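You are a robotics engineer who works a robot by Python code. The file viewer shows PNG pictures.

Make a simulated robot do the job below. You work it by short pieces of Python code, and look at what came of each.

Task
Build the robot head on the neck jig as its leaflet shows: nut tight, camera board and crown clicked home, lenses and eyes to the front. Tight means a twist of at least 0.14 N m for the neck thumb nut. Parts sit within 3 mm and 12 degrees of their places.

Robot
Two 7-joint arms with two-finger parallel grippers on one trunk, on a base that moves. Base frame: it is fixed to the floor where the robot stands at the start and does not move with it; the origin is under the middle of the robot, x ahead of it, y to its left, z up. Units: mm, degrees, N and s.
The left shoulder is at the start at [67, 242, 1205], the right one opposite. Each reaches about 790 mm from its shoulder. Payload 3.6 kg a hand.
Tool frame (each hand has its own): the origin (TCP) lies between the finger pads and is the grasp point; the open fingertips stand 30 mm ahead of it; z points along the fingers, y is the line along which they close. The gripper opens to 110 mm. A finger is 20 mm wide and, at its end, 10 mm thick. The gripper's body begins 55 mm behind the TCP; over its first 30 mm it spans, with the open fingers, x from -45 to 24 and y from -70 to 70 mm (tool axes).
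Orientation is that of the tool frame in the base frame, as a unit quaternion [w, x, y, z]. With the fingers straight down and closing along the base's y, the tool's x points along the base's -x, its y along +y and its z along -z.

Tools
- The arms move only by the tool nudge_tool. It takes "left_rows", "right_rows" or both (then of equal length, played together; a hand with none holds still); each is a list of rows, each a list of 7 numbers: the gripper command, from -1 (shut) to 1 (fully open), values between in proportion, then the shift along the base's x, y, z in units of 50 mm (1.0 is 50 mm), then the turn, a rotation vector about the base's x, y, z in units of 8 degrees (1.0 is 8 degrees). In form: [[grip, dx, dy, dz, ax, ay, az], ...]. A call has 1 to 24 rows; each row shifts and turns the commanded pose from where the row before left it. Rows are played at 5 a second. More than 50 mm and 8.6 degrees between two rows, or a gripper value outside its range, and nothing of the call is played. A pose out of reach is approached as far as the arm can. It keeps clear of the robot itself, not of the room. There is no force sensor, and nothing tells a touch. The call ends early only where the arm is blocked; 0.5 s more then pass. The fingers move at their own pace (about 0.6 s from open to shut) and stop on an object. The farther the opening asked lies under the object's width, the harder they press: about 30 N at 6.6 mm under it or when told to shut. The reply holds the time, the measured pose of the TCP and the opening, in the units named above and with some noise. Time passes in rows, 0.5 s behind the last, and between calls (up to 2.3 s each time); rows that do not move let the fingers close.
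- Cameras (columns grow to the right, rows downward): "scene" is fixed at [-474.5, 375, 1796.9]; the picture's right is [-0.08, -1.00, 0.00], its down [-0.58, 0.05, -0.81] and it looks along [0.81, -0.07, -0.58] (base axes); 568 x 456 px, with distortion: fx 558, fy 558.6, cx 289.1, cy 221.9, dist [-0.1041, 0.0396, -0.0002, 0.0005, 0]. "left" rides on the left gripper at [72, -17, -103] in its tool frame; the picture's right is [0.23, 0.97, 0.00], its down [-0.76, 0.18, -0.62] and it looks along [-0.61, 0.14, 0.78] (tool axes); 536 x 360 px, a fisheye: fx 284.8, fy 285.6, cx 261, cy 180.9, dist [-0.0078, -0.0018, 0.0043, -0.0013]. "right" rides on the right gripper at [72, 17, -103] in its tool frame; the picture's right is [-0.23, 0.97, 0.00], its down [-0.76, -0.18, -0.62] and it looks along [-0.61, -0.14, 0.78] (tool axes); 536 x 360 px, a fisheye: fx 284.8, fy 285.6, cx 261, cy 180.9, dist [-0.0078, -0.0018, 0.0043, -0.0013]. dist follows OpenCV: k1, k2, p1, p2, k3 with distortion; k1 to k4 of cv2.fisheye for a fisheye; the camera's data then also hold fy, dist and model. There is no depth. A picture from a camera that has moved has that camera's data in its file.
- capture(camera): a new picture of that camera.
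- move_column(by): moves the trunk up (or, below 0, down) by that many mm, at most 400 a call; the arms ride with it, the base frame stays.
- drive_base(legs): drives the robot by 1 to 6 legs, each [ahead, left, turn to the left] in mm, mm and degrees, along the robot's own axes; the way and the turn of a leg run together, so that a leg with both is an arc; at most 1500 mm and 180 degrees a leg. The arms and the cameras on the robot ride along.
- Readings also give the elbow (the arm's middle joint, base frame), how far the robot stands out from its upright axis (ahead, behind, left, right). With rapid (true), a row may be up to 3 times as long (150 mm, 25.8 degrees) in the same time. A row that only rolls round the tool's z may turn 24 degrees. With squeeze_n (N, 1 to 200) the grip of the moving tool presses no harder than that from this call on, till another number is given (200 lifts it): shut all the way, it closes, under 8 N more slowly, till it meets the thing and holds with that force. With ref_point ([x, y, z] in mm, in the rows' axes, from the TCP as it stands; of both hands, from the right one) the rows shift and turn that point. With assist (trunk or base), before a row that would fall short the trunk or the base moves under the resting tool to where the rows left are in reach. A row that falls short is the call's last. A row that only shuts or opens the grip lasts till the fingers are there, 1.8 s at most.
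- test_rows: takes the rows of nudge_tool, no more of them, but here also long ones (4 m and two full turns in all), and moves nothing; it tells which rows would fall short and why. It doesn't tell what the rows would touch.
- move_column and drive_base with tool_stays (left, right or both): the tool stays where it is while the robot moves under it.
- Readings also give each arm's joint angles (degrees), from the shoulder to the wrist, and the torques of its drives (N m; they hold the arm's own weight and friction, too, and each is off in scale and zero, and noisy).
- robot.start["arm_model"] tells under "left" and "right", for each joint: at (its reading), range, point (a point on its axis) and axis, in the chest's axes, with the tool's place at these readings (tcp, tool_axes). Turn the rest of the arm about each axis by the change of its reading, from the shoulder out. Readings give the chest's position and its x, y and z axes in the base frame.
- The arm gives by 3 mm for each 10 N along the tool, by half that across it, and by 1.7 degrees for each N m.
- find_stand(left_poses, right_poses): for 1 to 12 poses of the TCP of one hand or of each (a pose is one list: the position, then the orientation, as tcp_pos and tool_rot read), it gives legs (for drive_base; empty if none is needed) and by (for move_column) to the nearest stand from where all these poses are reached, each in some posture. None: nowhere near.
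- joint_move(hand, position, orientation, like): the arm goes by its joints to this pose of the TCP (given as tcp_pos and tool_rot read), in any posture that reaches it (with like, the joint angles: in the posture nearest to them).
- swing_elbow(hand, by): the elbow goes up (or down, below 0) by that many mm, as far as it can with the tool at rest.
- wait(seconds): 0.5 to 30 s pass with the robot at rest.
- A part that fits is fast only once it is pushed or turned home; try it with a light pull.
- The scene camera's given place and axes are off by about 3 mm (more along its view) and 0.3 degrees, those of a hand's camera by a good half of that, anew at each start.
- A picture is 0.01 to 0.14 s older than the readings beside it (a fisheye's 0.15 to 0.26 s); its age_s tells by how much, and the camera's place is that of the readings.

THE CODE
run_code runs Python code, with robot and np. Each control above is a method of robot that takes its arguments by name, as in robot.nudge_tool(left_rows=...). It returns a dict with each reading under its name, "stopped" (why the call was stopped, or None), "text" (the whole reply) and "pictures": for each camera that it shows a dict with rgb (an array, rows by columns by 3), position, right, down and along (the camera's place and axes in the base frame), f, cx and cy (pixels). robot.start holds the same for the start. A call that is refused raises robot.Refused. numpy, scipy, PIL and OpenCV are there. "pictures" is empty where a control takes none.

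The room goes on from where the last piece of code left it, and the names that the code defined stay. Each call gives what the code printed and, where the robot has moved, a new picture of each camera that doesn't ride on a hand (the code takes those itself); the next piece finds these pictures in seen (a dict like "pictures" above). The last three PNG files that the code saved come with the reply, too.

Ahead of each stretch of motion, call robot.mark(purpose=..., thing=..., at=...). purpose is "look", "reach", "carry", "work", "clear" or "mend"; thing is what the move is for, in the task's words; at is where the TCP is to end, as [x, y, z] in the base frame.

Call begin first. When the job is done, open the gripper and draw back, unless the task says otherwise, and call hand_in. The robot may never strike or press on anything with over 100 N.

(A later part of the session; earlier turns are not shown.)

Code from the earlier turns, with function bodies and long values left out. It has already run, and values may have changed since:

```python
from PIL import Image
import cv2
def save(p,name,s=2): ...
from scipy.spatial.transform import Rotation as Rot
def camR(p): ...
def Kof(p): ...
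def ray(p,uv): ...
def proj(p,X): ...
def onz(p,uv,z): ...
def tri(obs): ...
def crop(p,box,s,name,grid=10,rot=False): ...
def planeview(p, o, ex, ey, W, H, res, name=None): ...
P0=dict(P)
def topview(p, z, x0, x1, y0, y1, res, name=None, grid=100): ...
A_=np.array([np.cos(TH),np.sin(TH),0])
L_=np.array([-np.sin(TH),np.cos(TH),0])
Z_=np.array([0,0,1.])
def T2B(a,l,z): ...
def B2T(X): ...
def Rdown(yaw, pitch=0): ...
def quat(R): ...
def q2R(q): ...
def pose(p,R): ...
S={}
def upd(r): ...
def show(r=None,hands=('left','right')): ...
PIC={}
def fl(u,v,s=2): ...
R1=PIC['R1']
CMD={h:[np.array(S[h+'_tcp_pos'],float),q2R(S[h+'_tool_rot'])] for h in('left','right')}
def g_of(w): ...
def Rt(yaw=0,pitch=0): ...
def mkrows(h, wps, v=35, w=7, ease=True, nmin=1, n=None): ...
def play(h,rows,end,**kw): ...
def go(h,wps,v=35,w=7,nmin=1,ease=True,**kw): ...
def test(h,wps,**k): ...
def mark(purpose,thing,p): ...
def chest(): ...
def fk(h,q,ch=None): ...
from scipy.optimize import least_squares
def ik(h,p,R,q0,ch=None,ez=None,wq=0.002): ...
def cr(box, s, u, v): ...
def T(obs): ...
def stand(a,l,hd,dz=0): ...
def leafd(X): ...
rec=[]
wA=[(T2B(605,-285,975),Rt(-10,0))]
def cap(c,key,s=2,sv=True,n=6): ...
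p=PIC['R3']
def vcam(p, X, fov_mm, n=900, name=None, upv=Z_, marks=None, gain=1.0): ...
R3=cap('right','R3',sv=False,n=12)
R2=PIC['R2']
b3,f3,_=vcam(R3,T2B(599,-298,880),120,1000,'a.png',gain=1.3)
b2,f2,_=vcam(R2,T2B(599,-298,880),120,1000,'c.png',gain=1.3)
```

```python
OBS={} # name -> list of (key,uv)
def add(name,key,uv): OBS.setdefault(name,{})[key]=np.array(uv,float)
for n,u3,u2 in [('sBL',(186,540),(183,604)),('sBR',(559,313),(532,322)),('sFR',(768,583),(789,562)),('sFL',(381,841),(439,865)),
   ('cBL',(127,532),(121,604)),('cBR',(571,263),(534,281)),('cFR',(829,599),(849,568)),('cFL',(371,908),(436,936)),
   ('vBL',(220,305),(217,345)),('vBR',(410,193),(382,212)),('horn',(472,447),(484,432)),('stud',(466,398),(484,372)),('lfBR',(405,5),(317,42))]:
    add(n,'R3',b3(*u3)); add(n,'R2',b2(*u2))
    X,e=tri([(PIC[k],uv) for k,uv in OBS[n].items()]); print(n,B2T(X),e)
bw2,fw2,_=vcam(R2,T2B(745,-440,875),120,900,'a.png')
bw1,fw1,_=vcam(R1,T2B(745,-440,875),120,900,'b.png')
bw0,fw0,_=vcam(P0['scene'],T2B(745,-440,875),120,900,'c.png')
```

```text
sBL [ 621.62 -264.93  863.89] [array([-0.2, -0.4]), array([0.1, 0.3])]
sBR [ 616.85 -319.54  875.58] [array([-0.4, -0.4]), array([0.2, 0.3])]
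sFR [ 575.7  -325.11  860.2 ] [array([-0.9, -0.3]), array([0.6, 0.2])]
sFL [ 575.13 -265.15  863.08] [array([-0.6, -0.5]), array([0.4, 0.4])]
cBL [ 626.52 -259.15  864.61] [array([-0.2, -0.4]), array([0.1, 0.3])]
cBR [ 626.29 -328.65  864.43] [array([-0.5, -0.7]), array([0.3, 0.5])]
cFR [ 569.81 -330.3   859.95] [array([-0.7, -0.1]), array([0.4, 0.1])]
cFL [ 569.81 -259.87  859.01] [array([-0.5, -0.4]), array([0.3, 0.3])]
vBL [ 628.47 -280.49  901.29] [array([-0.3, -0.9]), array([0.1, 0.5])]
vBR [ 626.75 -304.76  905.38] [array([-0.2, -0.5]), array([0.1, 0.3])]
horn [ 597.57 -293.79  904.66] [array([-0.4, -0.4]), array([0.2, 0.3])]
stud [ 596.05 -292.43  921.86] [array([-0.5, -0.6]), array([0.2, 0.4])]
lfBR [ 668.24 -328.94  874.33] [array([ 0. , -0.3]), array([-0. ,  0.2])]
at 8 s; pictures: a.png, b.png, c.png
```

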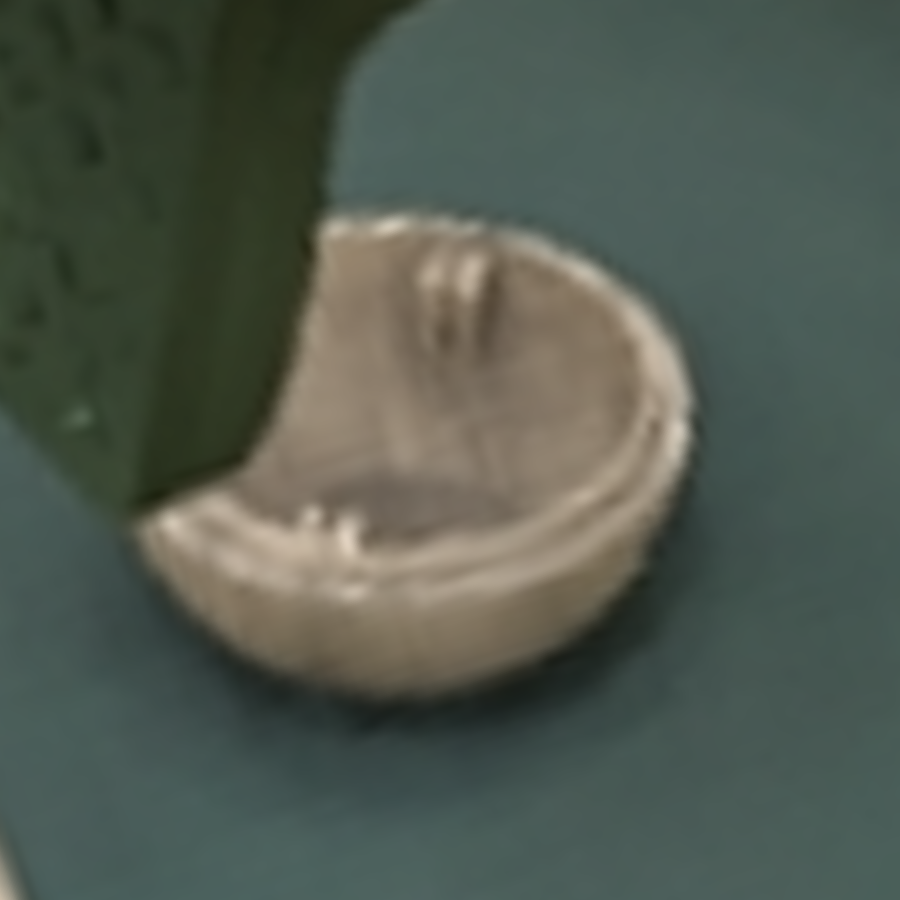

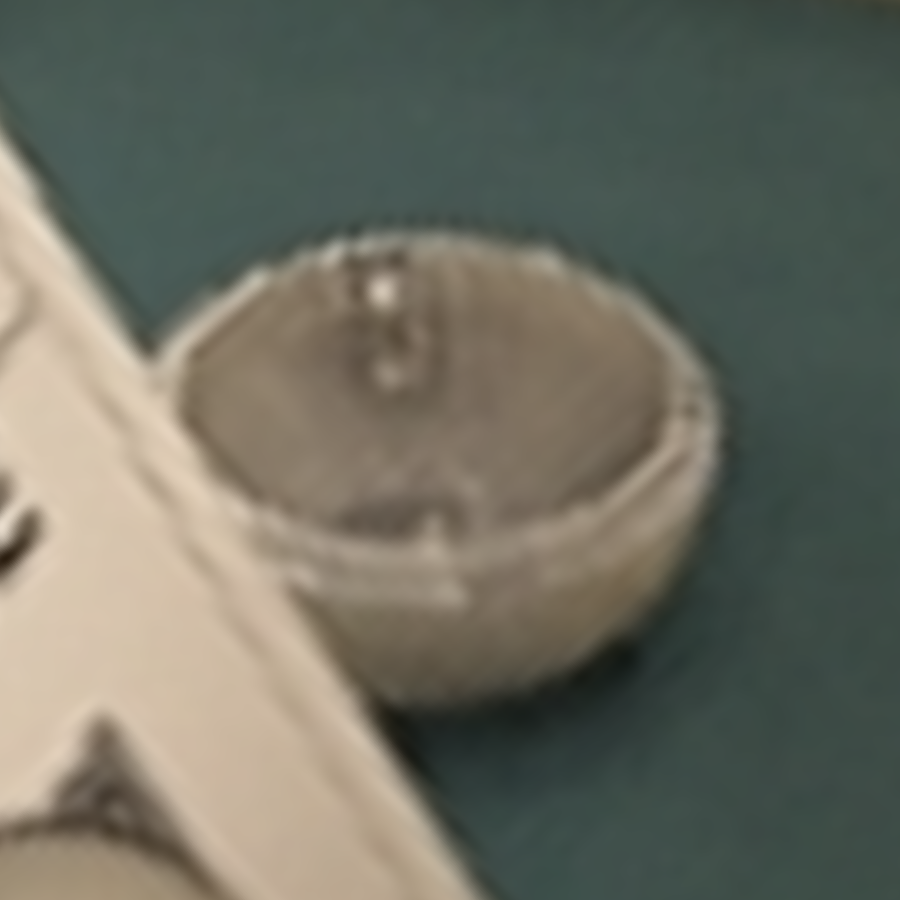

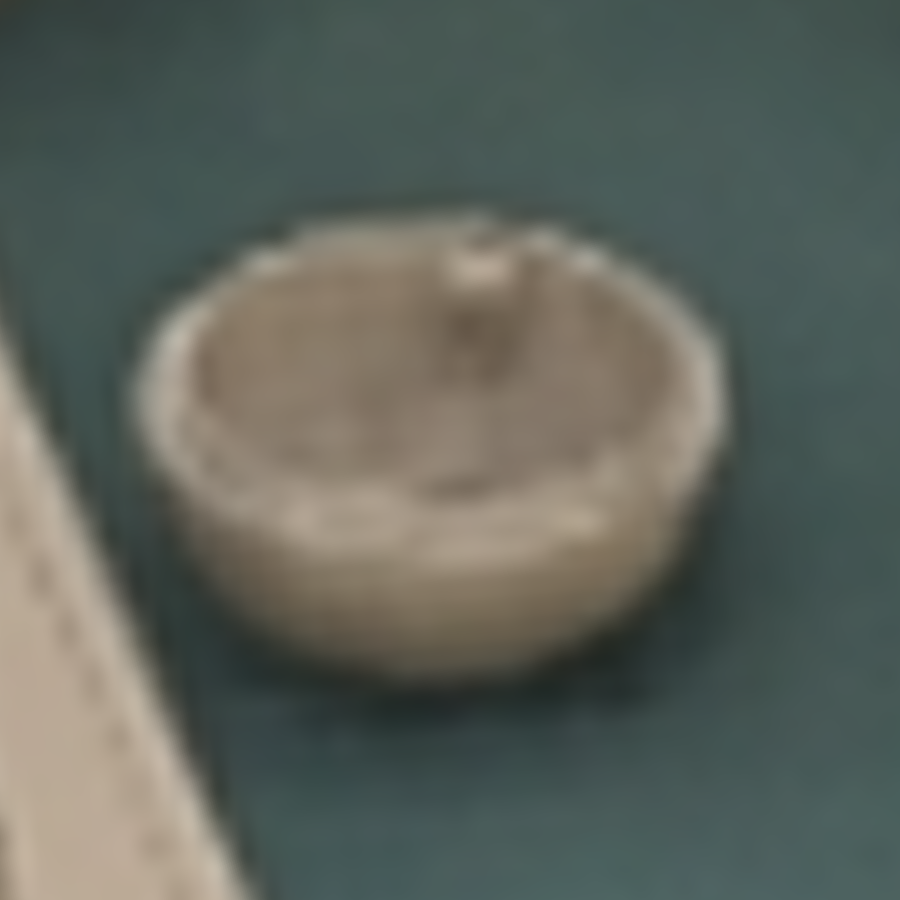

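```python
wB=[(T2B(640,-415,975),Rt(-14,0))]
for ez in (1180,1220,1250): print(ik('right',*wB[0],S['right_joint angles'],ez=ez))
test('right',wB)
pp=dict(R3); Rn=wB[0][1]; Mc=R3['R'].T@camR(R3)
def simcam(pos,R,like=R3):
    pp=dict(like); M=R@like['R'].T@camR(like); pp['position']=pos+R@like['R'].T@(like['position']-like['tcp']); pp['right'],pp['down'],pp['along']=M.T; return pp
pp=simcam(*wB[0]); uv=proj(pp,[T2B(599,-297,905),T2B(570,-260,855),T2B(584,-421,870),T2B(720,-460,870),T2B(745,-437,882)]); print((np.array([535,359])-uv)*2)
```

```text
(array([  64.5 ,   82.33,  -61.47,  110.68, -129.  ,  106.08, -170.43]), np.float64(0.0003340065922403289), array([ 374.7 , -529.99, 1180.01]))
(array([ 124.37,   81.66, -127.01,  110.69, -118.56,   94.56, -164.84]), np.float64(6.420818927290572e-05), array([ 379.75, -529.36, 1220.  ]))
(array([ 141.17,   78.12, -147.  ,  110.5 , -113.02,   88.58, -162.49]), np.float64(0.6253309531610147), array([ 385.4 , -525.9 , 1242.19]))
every row is in reach
[[260.81 760.61]
 [267.12 848.85]
 [633.53 667.49]
 [554.93 359.4 ]
 [486.56 323.44]]
at 8 s; pictures: scene
```

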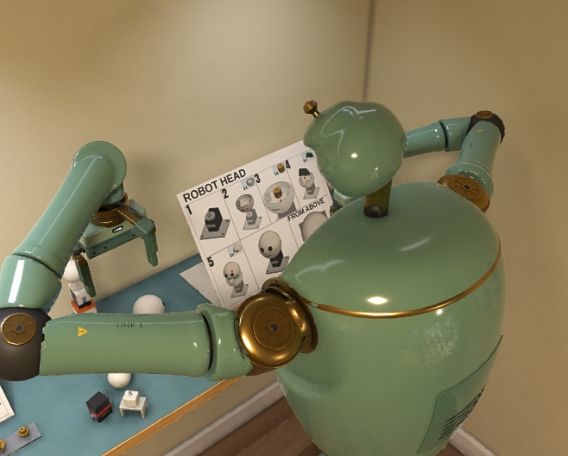

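```python
for Tt,yw,pt in [((620,-385,985),-5,0),((620,-390,985),-5,-4),((615,-375,975),-4,-3),((630,-380,990),-4,-3)]:
    w=(T2B(*Tt),Rt(yw,pt)); pp=simcam(*w); uv=proj(pp,[T2B(599,-297,905),T2B(620,-325,855),T2B(575,-325,855),T2B(584,-421,870),T2B(720,-460,870),T2B(745,-437,882)]); print(Tt,np.round((np.array([535,359])-uv)*2).tolist(),ik('right',*w,S['right_joint angles'],ez=1222)[::2])
```

```text
(620, -385, 985) [[313.0, 644.0], [410.0, 605.0], [437.0, 707.0], [664.0, 609.0], [626.0, 331.0], [568.0, 291.0]] (array([ 129.41,   82.5 , -130.2 ,  118.58, -119.94,   96.75, -167.88]), array([ 374.21, -530.63, 1222.  ]))
(620, -390, 985) [[300.0, 631.0], [396.0, 588.0], [422.0, 689.0], [646.0, 596.0], [614.0, 312.0], [556.0, 271.0]] (array([ 124.  ,   81.08, -124.88,  115.09, -118.59,  100.68, -171.88]), array([ 382.76, -528.46, 1222.  ]))
(615, -375, 975) [[326.0, 604.0], [423.0, 566.0], [449.0, 671.0], [682.0, 572.0], [644.0, 292.0], [587.0, 250.0]] (array([ 123.64,   80.54, -126.51,  118.24, -118.82,   97.05, -167.58]), array([ 385.29, -527.76, 1222.  ]))
(630, -380, 990) [[335.0, 656.0], [426.0, 609.0], [452.0, 710.0], [676.0, 618.0], [642.0, 335.0], [585.0, 293.0]] (array([ 118.96,   79.38, -118.72,  114.81, -118.93,  100.97, -171.27]), array([ 392.83, -525.56, 1222.  ]))
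at 8 s; pictures: none, as the robot has not moved
```

```python
wB=[(T2B(622,-380,980),Rt(-7,-1))]
mark('look','chin shell and neck jig, on the way in',wB[-1][0])
r=go('right',wB)
```

```text
right T [ 619.8 -379.2  981.2] rot [ 0.2  0.7 -7.3] w 109.6 elbowT [ 377. -530. 1214.] q [115.3, 82.5, -115.6, 118.3, -121.5, 98.8, -165.9] tau [8.52, -3.51, 7.13, 0.4, -0.04, 0.15, 0.01]
t 9.0 base [175.8, 141.5, 37.5] chestT [ 274.   15. 1207.]
 err T [-2.21  0.81  1.2 ] 4 rows
at 9 s; pictures: scene
```

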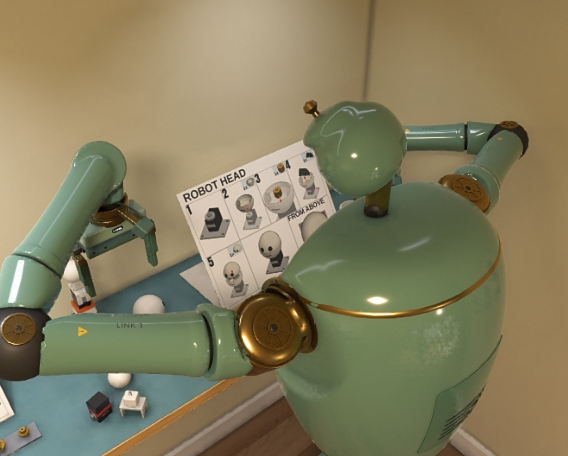

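```python
R4=cap('right','R4',n=10)
b4,f4,_=vcam(R4,T2B(599,-298,880),120,1000,'a.png',gain=1.3)
bw4,fw4,_=vcam(R4,T2B(745,-440,875),120,900,'b.png')
```

```text
at 9 s; pictures: R4.png, a.png, b.png
```

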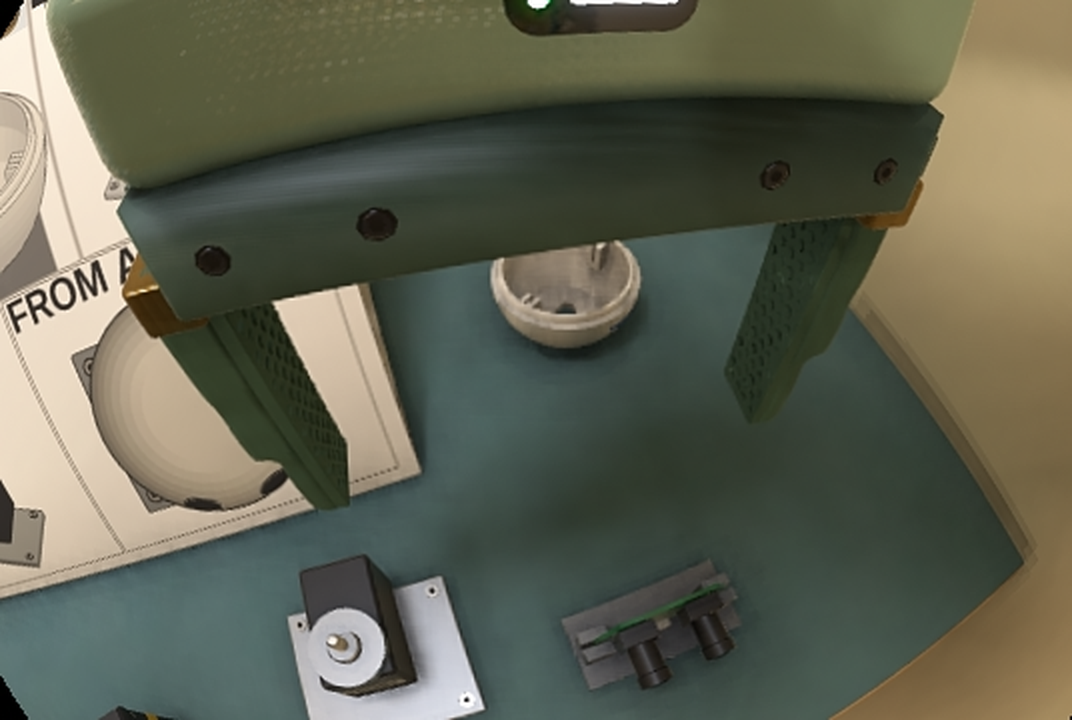

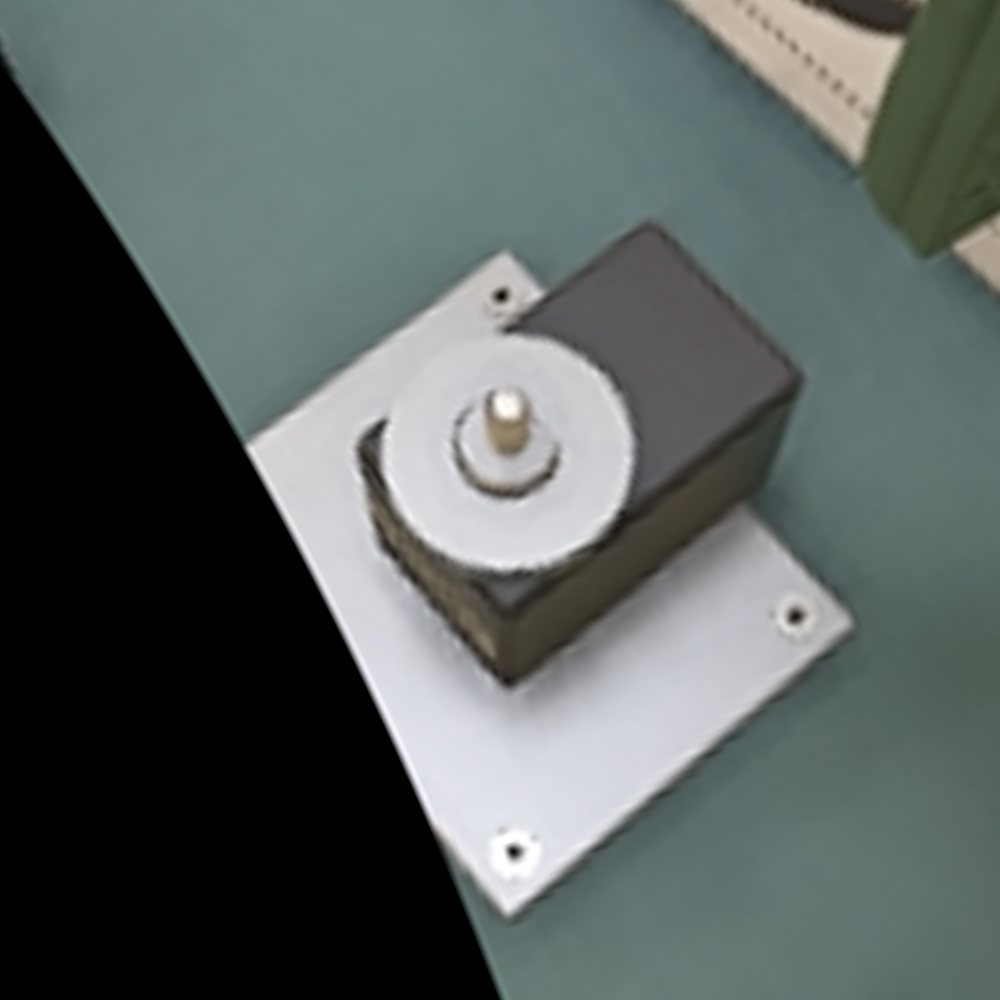

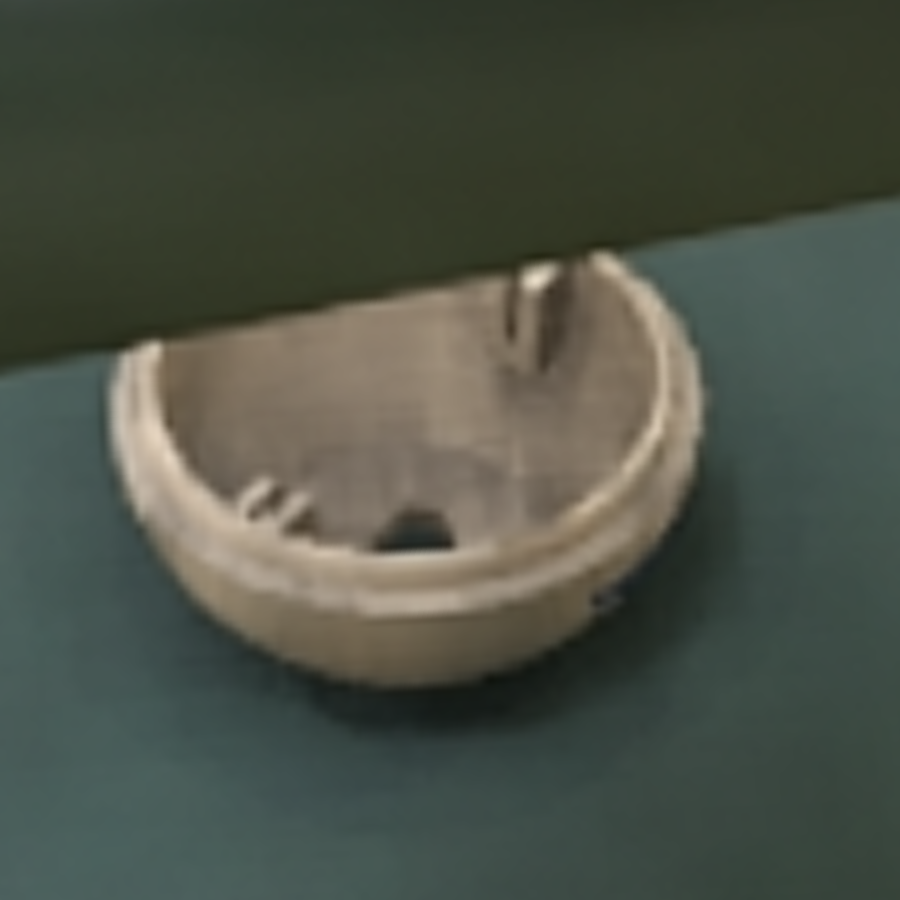

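```python
for n,u in [('sBL',(501,297)),('sBR',(795,616)),('sFR',(515,852)),('cBL',(506,249)),('cBR',(857,623)),('cFR',(509,918)),('vBL',(651,221)),('vBR',(804,376)),('horn',(510,452)),('stud',(507,405))]:
    add(n,'R4',b4(*u))
add('lfBR','R4',fl(421,473))
PIC['R0']=dict(P0['right']); PIC['R0'].update(tcp=np.array(robot.start['right_tcp_pos']),R=q2R(robot.start['right_tool_rot']))
PIC['L0']=dict(P0['left']); PIC['L0'].update(tcp=np.array(robot.start['left_tcp_pos']),R=q2R(robot.start['left_tool_rot']))
PIC['S0']=P0['scene']
for k in ['R0','R1','R2','R3','R4']:
    p=PIC[k]; print(k,p['R'].T@(p['position']-p['tcp']), Rot.from_matrix(p['R'].T@camR(p)@(R3['R'].T@camR(R3)).T).as_rotvec(degrees=True))
    if 'q' in p:
        x,Rr,_=fk('right',p['q'],p['ch']); print('   fk-tcp',B2T(x-p['tcp']),'cmd-tcp',B2T(p['cmd'][0]-p['tcp']))
for n in OBS:
    X,e=tri([(PIC[k],uv) for k,uv in OBS[n].items()]); print(n,B2T(X),e)
b1,f1,_=vcam(R1,T2B(599,-298,880),120,1000,'a.png',gain=1.3)
b0,f0,_=vcam(PIC['R0'],T2B(599,-298,880),120,1000,'b.png',gain=1.3)
bb4,fb4,_=vcam(R4,T2B(580,-415,870),100,1000,'c.png',gain=1.7,upv=A_)
```

```text
R0 [  71.27   16.54 -104.1 ] [ 0.02 -0.05  0.26]
R1 [  73.7    15.55 -103.7 ] [ 0.07  0.03 -0.04]
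R2 [  70.69   16.22 -104.39] [-0.04 -0.13  0.08]
   fk-tcp [ 0.92 -0.32  1.29] cmd-tcp [0. 0. 0.]
R3 [  70.96   15.91 -104.08] [0. 0. 0.]
   fk-tcp [ 0.48 -0.44  0.13] cmd-tcp [ 0.5  -1.54 -3.  ]
R4 [  71.45   16.81 -104.43] [ 0.   -0.2  -0.08]
   fk-tcp [ 1.45 -0.82  0.87] cmd-tcp [ 2.21 -0.81 -1.2 ]
sBL [ 625.74 -266.67  852.7 ] [array([-1.7, -0.2]), array([ 0.6, -0.3]), array([0.9, 0.8])]
sBR [ 625.65 -327.88  852.94] [array([-1.7,  0. ]), array([ 0.6, -0.5]), array([0.8, 0.9])]
sFR [ 576.97 -327.91  852.88] [array([-1.5, -0.1]), array([ 0.5, -0.4]), array([0.8, 0.8])]
sFL [ 575.13 -265.15  863.08] [array([-0.6, -0.5]), array([0.4, 0.4])]
cBL [ 631.49 -260.87  851.89] [array([-2. , -0.2]), array([ 0.7, -0.4]), array([1. , 0.9])]
cBR [ 631.73 -333.88  850.92] [array([-1.2, -0.6]), array([0.5, 0. ]), array([0.5, 0.7])]
cFR [ 571.13 -333.61  851.69] [array([-1.2,  0.2]), array([ 0.3, -0.5]), array([0.8, 0.7])]
cFL [ 569.81 -259.87  859.01] [array([-0.5, -0.4]), array([0.3, 0.3])]
vBL [ 635.11 -283.71  887.77] [array([-2. , -0.6]), array([0.8, 0.1]), array([0.7, 0.5])]
vBR [ 635.43 -310.88  887.81] [array([-1.7, -0.4]), array([ 0.7, -0.1]), array([0.6, 0.6])]
horn [ 601.52 -297.32  892.96] [array([-1.7, -0.1]), array([ 0.5, -0.5]), array([0.9, 1. ])]
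stud [ 601.33 -297.07  907.26] [array([-2.3, -0.2]), array([ 0.7, -0.6]), array([1.2, 1.4])]
lfBR [ 681.33 -337.76  852.44] [array([-1.3, -0.6]), array([0.5, 0.1]), array([0.5, 0.6])]
at 9 s; pictures: a.png, b.png, c.png
```

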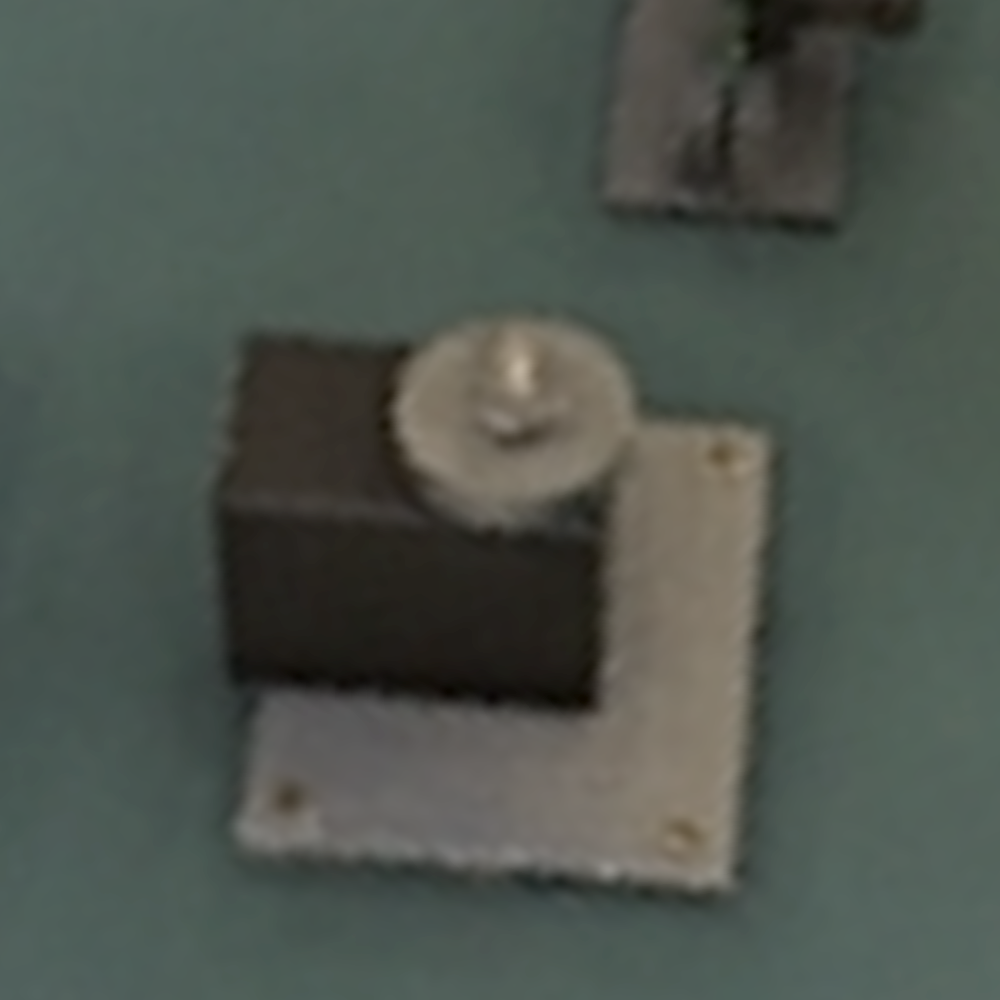

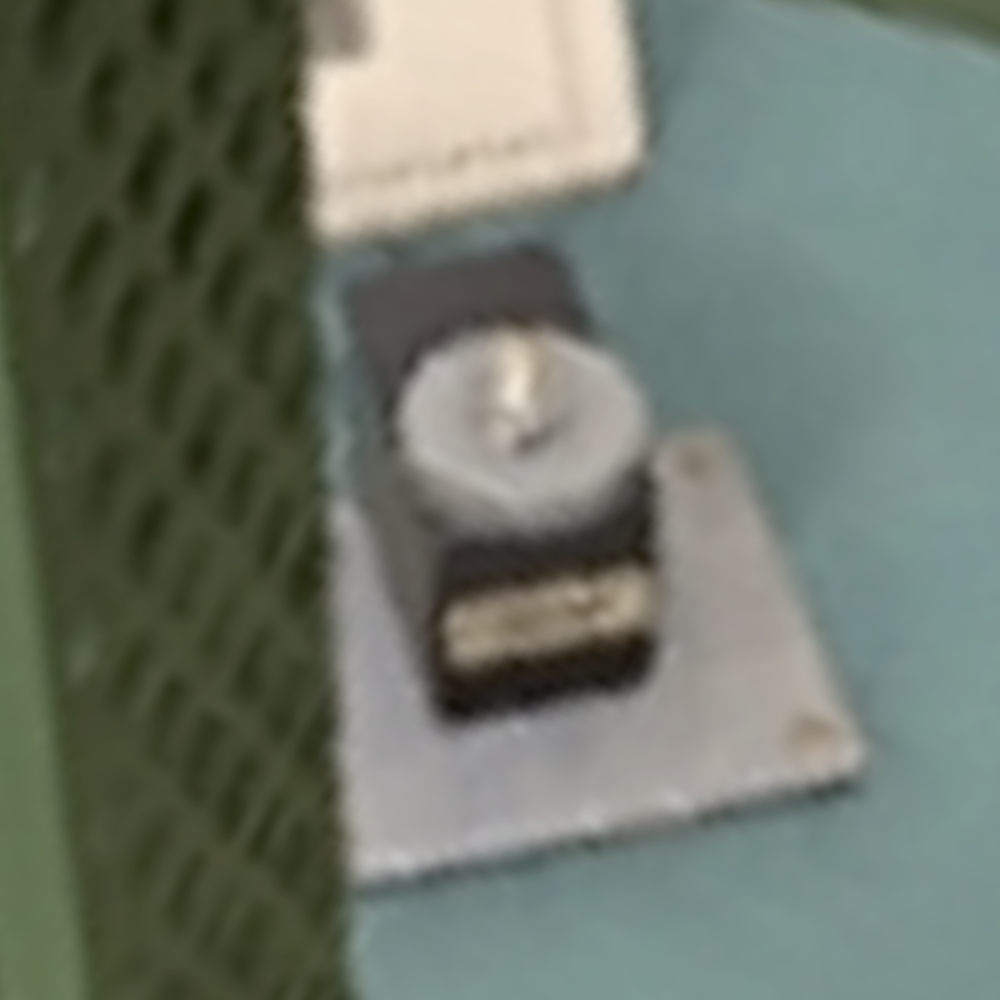

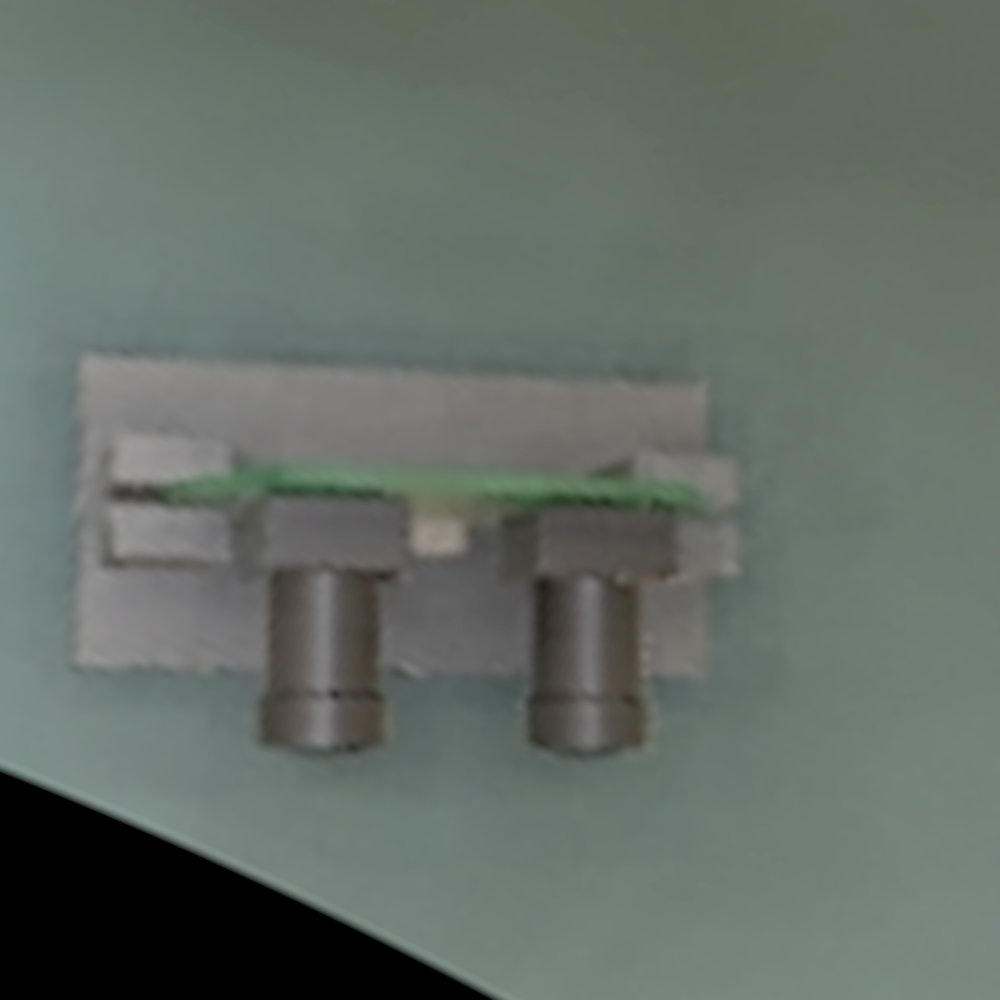

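```python
r=upd(robot.wait(seconds=0.5)); show(r,('right',))
R4b=cap('right','R4b',sv=False,n=10); print(R4b['position']-R4['position'],R4b['age_s'],R4['age_s'])
def shift(p,q,box):
    x0,y0,x1,y1=box
    a=cv2.cvtColor(p['rgb'],cv2.COLOR_RGB2GRAY)[y0:y1,x0:x1].astype(np.float32); b=cv2.cvtColor(q['rgb'],cv2.COLOR_RGB2GRAY)[y0:y1,x0:x1].astype(np.float32)
    wm=np.eye(2,3,dtype=np.float32); cc,wm=cv2.findTransformECC(a,b,wm,cv2.MOTION_TRANSLATION,(3,100,1e-6)); return wm[:,2],cc
print(shift(R4,R4b,(290,5,400,90)),shift(R4,R4b,(160,10,260,90)),shift(R4,R4b,(215,185,295,225)))
p=R4b;print(p['R'].T@(p['position']-p['tcp']))
```

```text
right T [ 619.8 -378.8  981.1] rot [-0.   0.7 -7.3] w 109.6 elbowT [ 377. -530. 1214.] q [115.3, 82.4, -115.6, 118.4, -121.6, 98.9, -165.7] tau [8.16, -3.9, 7.35, 0.62, 0.02, -0.03, -0.05]
t 9.5 base [175.8, 141.5, 37.5] chestT [ 274.   15. 1207.]
[-1.1 -0.5  0.4] 0.253 0.242
(array([ 4.33, -0.98], dtype=float32), 0.9962509729493881) (array([ 4.43, -1.58], dtype=float32), 0.9555677270111055) (array([ 3.46, -1.26], dtype=float32), 0.9764743366163944)
[  72.74   16.13 -104.91]
at 9 s; pictures: scene
```

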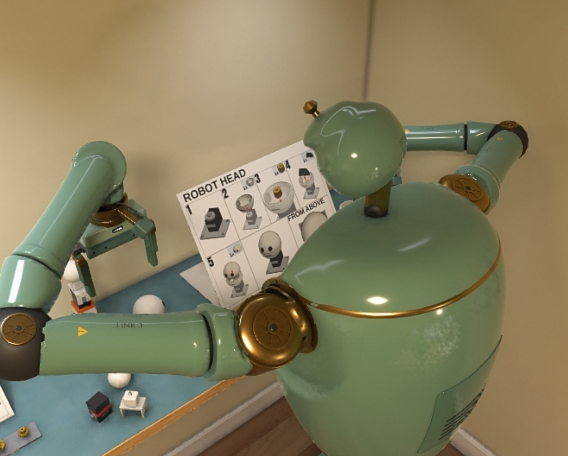

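```python
def go(h,wps,v=35,w=7,nmin=1,ease=True,hold=2,chk=True,**kw):
    rows,end=mkrows(h,wps,v,w,ease,nmin)
    rows+= [[end[2],0,0,0,0,0,0]]*hold
    if chk:
        t=robot.test_rows(**{h+'_rows':rows[:24]})['text']
        if 'every row' not in t: print('NOT MOVED:',t); return None
    r=play(h,rows,end,**kw); show(r,(h,)); print(' err T',B2T(np.array(S[h+'_tcp_pos'])-CMD[h][0]),len(rows),'rows')
    if 'short' in r['text'] or 'out of reach' in r['text']: print(r['text'])
    return r
def rebase(h,k=1.0):
    CMD[h][0]=CMD[h][0]+k*(np.array(S[h+'_tcp_pos'])-CMD[h][0])
    CMD[h][1]=Rot.from_rotvec(k*Rot.from_matrix(q2R(S[h+'_tool_rot'])@CMD[h][1].T).as_rotvec()).as_matrix()@CMD[h][1]
rebase('right',0.9)
# re-read the features in the settled picture
def refine(name,src,dst,r=5):
    uv=OBS[name][src]; a=cv2.cvtColor(PIC[src]['rgb'],cv2.COLOR_RGB2GRAY); b=cv2.cvtColor(PIC[dst]['rgb'],cv2.COLOR_RGB2GRAY)
    n,st,er=cv2.calcOpticalFlowPyrLK(a,b,np.float32([[uv]]),None,winSize=(2*r+1,2*r+1),maxLevel=2)
    add(name,dst,n[0,0]); return n[0,0]-uv
for n in list(OBS):
    if 'R4' in OBS[n]: print(n,refine(n,'R4','R4b'))
wC=[(T2B(745,-440,960),Rt(-50,0))]
mark('reach','chin shell',T2B(748,-440,895))
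r=go('right',wC); R5=cap('right','R5',n=10)
bw5,fw5,_=vcam(R5,T2B(748,-440,875),110,1000,'a.png',gain=1.2)
```

```text
sBL [ 4.   -0.97]
sBR [ 3.98 -1.1 ]
sFR [ 4.34 -1.48]
cBL [ 3.8  -0.91]
cBR [ 4.09 -1.19]
cFR [ 4.47 -1.17]
vBL [ 4.19 -1.07]
vBR [ 4.27 -1.14]
horn [ 4.74 -1.18]
stud [ 4.66 -1.15]
lfBR [ 3.89 -1.17]
right T [ 746.4 -441.3  960.5] rot [ -0.1  -0.1 -49.5] w 109.6 elbowT [ 470. -488. 1220.] q [106.8, 63.9, -113.9, 79.8, -109.9, 90.1, -141.2] tau [12.7, -1.35, 7.39, -0.2, -0.06, -0.06, -0.06]
t 11.5 base [175.8, 141.5, 37.5] chestT [ 274.   15. 1207.]
 err T [ 1.39 -1.28  0.5 ] 10 rows
at 12 s; pictures: scene, R5.png, a.png
```

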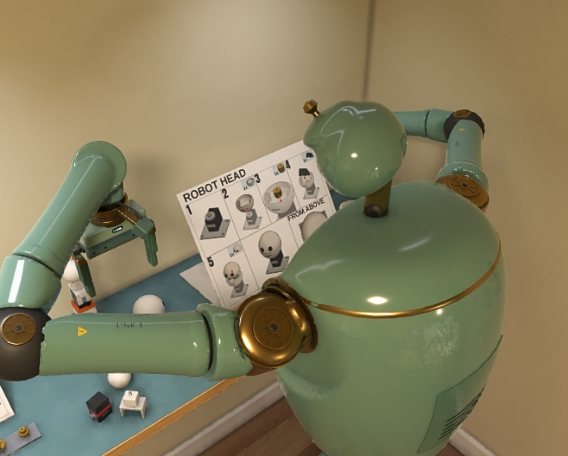

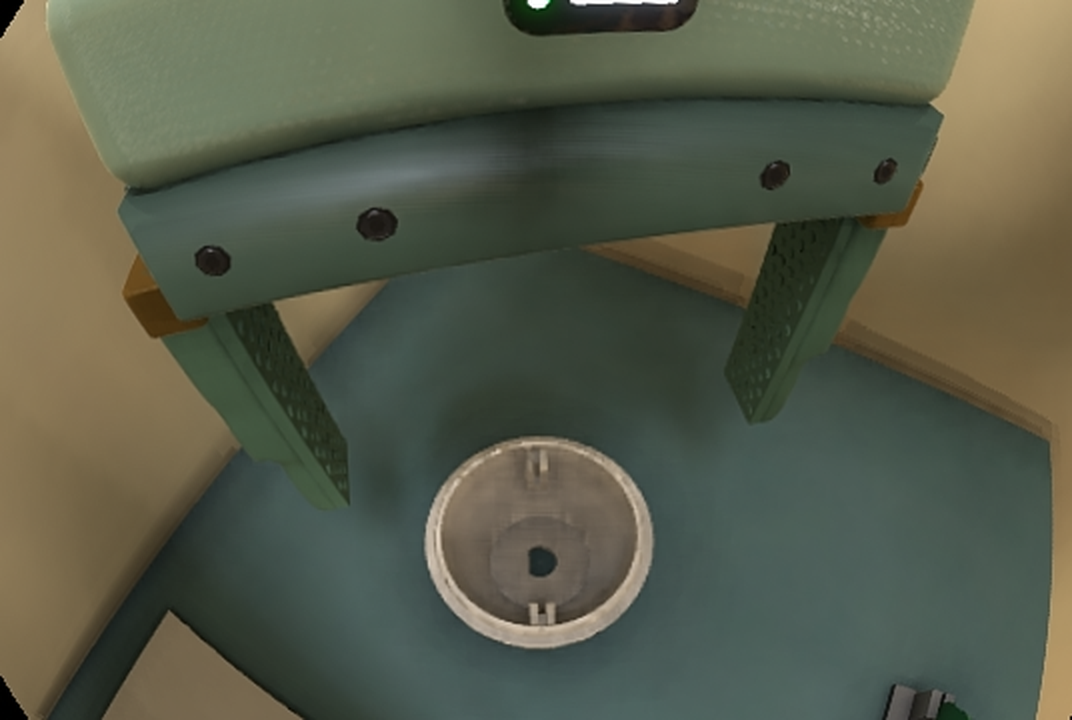

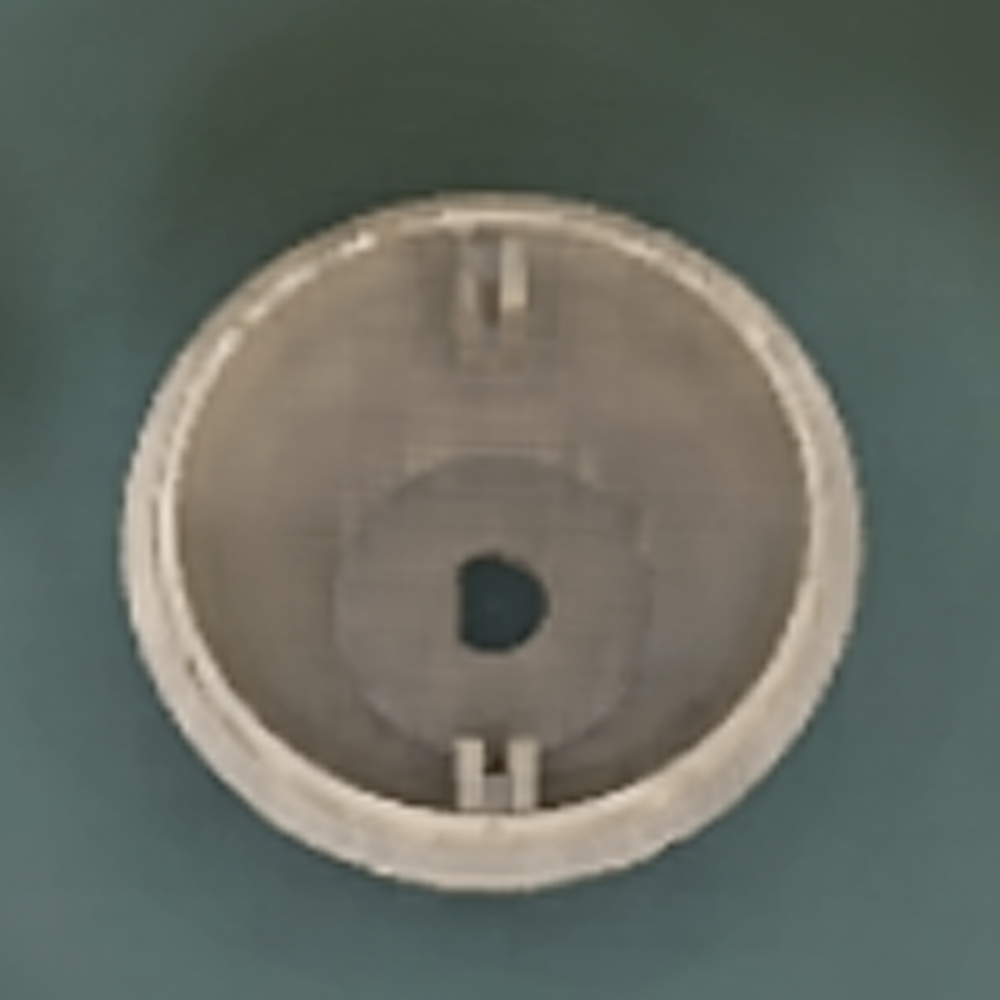

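```python
from scipy.ndimage import map_coordinates, gaussian_filter1d
def samp(p,uv,ch=None):
    im=p['rgb'].astype(float); im=im@np.array(ch if ch is not None else [1/3,1/3,1/3])
    return map_coordinates(im,[uv[...,1],uv[...,0]],order=3,mode='nearest')
def circ(c,r,ang):
    a=np.radians(ang); return T2B(*c)+r*(np.cos(a)[:,None]*A_+np.sin(a)[:,None]*L_)
def edges(p,c,r,ang,sign,rng=3,ch=None):
    # search along the image normal; sign=-1: bright inside
    U=proj(p,circ(c,r,ang)); t=proj(p,circ(c,r,ang+1))-proj(p,circ(c,r,ang-1)); n=np.c_[t[:,1],-t[:,0]]; n/=np.linalg.norm(n,axis=1)[:,None]
    n*=np.sign(((proj(p,circ(c,r+1,ang))-U)*n).sum(1))[:,None]
    s=np.arange(-rng-1,rng+1.01,.1); pr=samp(p,U[:,None]+s[None,:,None]*n[:,None],ch)
    g=sign*gaussian_filter1d(pr,4,axis=1,order=1,mode='nearest'); g[:,:10]=-1e9; g[:,-10:]=-1e9
    return U+s[g.argmax(1)][:,None]*n
def cres(p,uv,c,r):
    X=B2T(onz(p,uv,c[2])); return np.hypot(X[:,0]-c[0],X[:,1]-c[1])-r
def fitc(p,uv,z,c0,r0,fixr=False):
    f=lambda x: cres(p,uv,(x[0],x[1],z),r0 if fixr else x[2])
    s=least_squares(f,[c0[0],c0[1],r0],loss='soft_l1',f_scale=.3); return s.x,np.median(abs(s.fun))
def overlay(p,X,fov,name,marks,uvs=None,n=1000,gain=1.2,upv=Z_):
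    bk,fw,im=vcam(p,X,fov,n,None,upv=upv,marks=marks,gain=gain)
    if uvs is not None:
        for u,v in fw(p['position']+100*ray(p,uvs)): cv2.circle(im,(int(round(u)),int(round(v))),2,(0,255,0),-1)
    Image.fromarray(im).save(name); return bk,fw
uv=np.array([bw5(*x) for x in [(122,545),(492,193),(862,545),(497,890),(230,290),(750,290),(240,795),(750,790)]])
for z in (878,882,886): print(z,fitc(R5,uv,z,(748,-440),39))
RB=[1,0,-0.5]
bw4,fw4,_=vcam(R4b,T2B(745,-440,875),120,900,'b.png')
x,_=fitc(R5,uv,882,(748,-440),39); ang=np.arange(0,360,5.)
e5=edges(R5,(x[0],x[1],882),x[2],ang,-1,ch=RB); x,e=fitc(R5,e5,882,x,x[2]); print(x,e)
overlay(R5,T2B(748,-440,875),110,'a.png',[circ((x[0],x[1],882),x[2],np.arange(0,360,2.))],e5)
overlay(R4b,T2B(745,-440,875),120,'b.png',[circ((x[0],x[1],882),x[2],np.arange(0,360,4.))],n=900);
```

```text
878 (array([ 747.38, -437.02,   39.96]), np.float64(0.09984073383657588))
882 (array([ 746.63, -435.7 ,   39.1 ]), np.float64(0.09840354595508671))
886 (array([ 745.87, -434.38,   38.24]), np.float64(0.09693328649213839))
[ 746.57 -435.64   38.94] 0.09894814417871345
at 12 s; pictures: a.png, b.png
```

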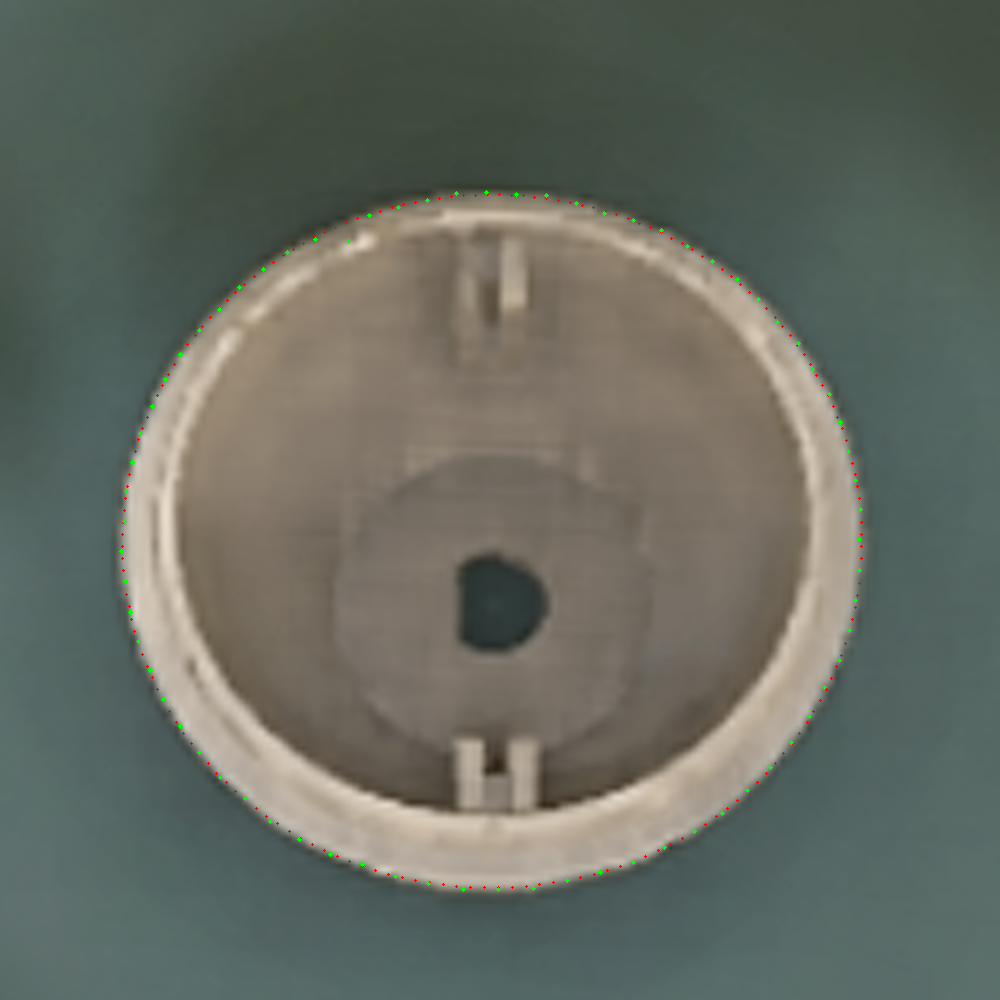

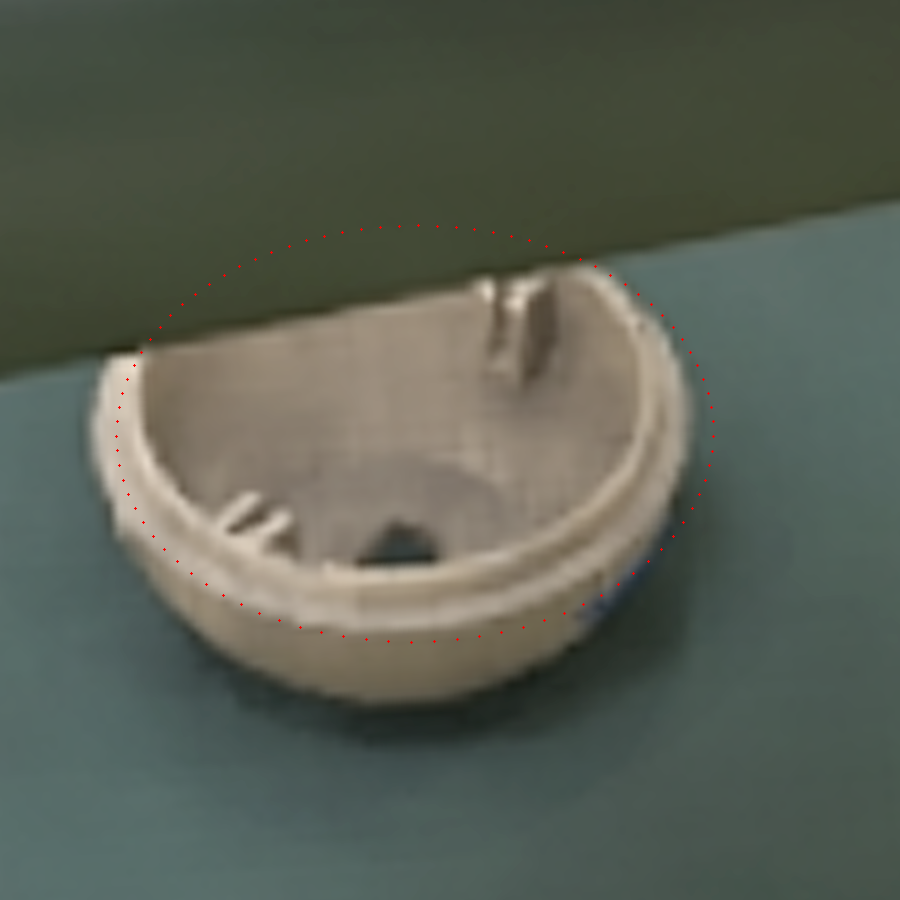

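```python
Ms=[PIC[k]['R'].T@camR(PIC[k]) for k in ['R0','R1','R2','R3','R4','R4b','R5']]
Mr=Rot.from_matrix(Ms).mean().as_matrix(); print(Mr.T)
ts=np.array([PIC[k]['R'].T@(PIC[k]['position']-PIC[k]['tcp']) for k in ['R0','R1','R2','R3','R4','R4b','R5']]); print(ts,ts.mean(0))
def toolcam(p,t,M):
    q=dict(p); q['position']=np.array(t,float); q['right'],q['down'],q['along']=M.T; return q
tc=toolcam(R5,[72,17,-103],Mr)
ims=[]
for sy in (1,-1):
    mk=[np.array([[x,sy*54.8,z] for x in(-10,10) for z in np.arange(-40,30.1,2)]+[[x,sy*y,30] for x in np.arange(-10,10.1,2) for y in (54.8,64.8)])]
    ims.append(vcam(tc,np.array([0,sy*57,15.]),60,700,None,upv=np.array([0,0,-1.]),marks=mk,gain=1.8)[2])
Image.fromarray(np.hstack(ims)).save('a.png')
```

```text
[[-0.23  0.97 -0.  ]
 [-0.76 -0.18 -0.62]
 [-0.61 -0.14  0.78]]
[[  71.27   16.54 -104.1 ]
 [  73.7    15.55 -103.7 ]
 [  70.69   16.22 -104.39]
 [  70.96   15.91 -104.08]
 [  71.45   16.81 -104.43]
 [  72.74   16.13 -104.91]
 [  72.08   16.61 -104.29]] [  71.84   16.25 -104.27]
at 12 s; pictures: a.png
```

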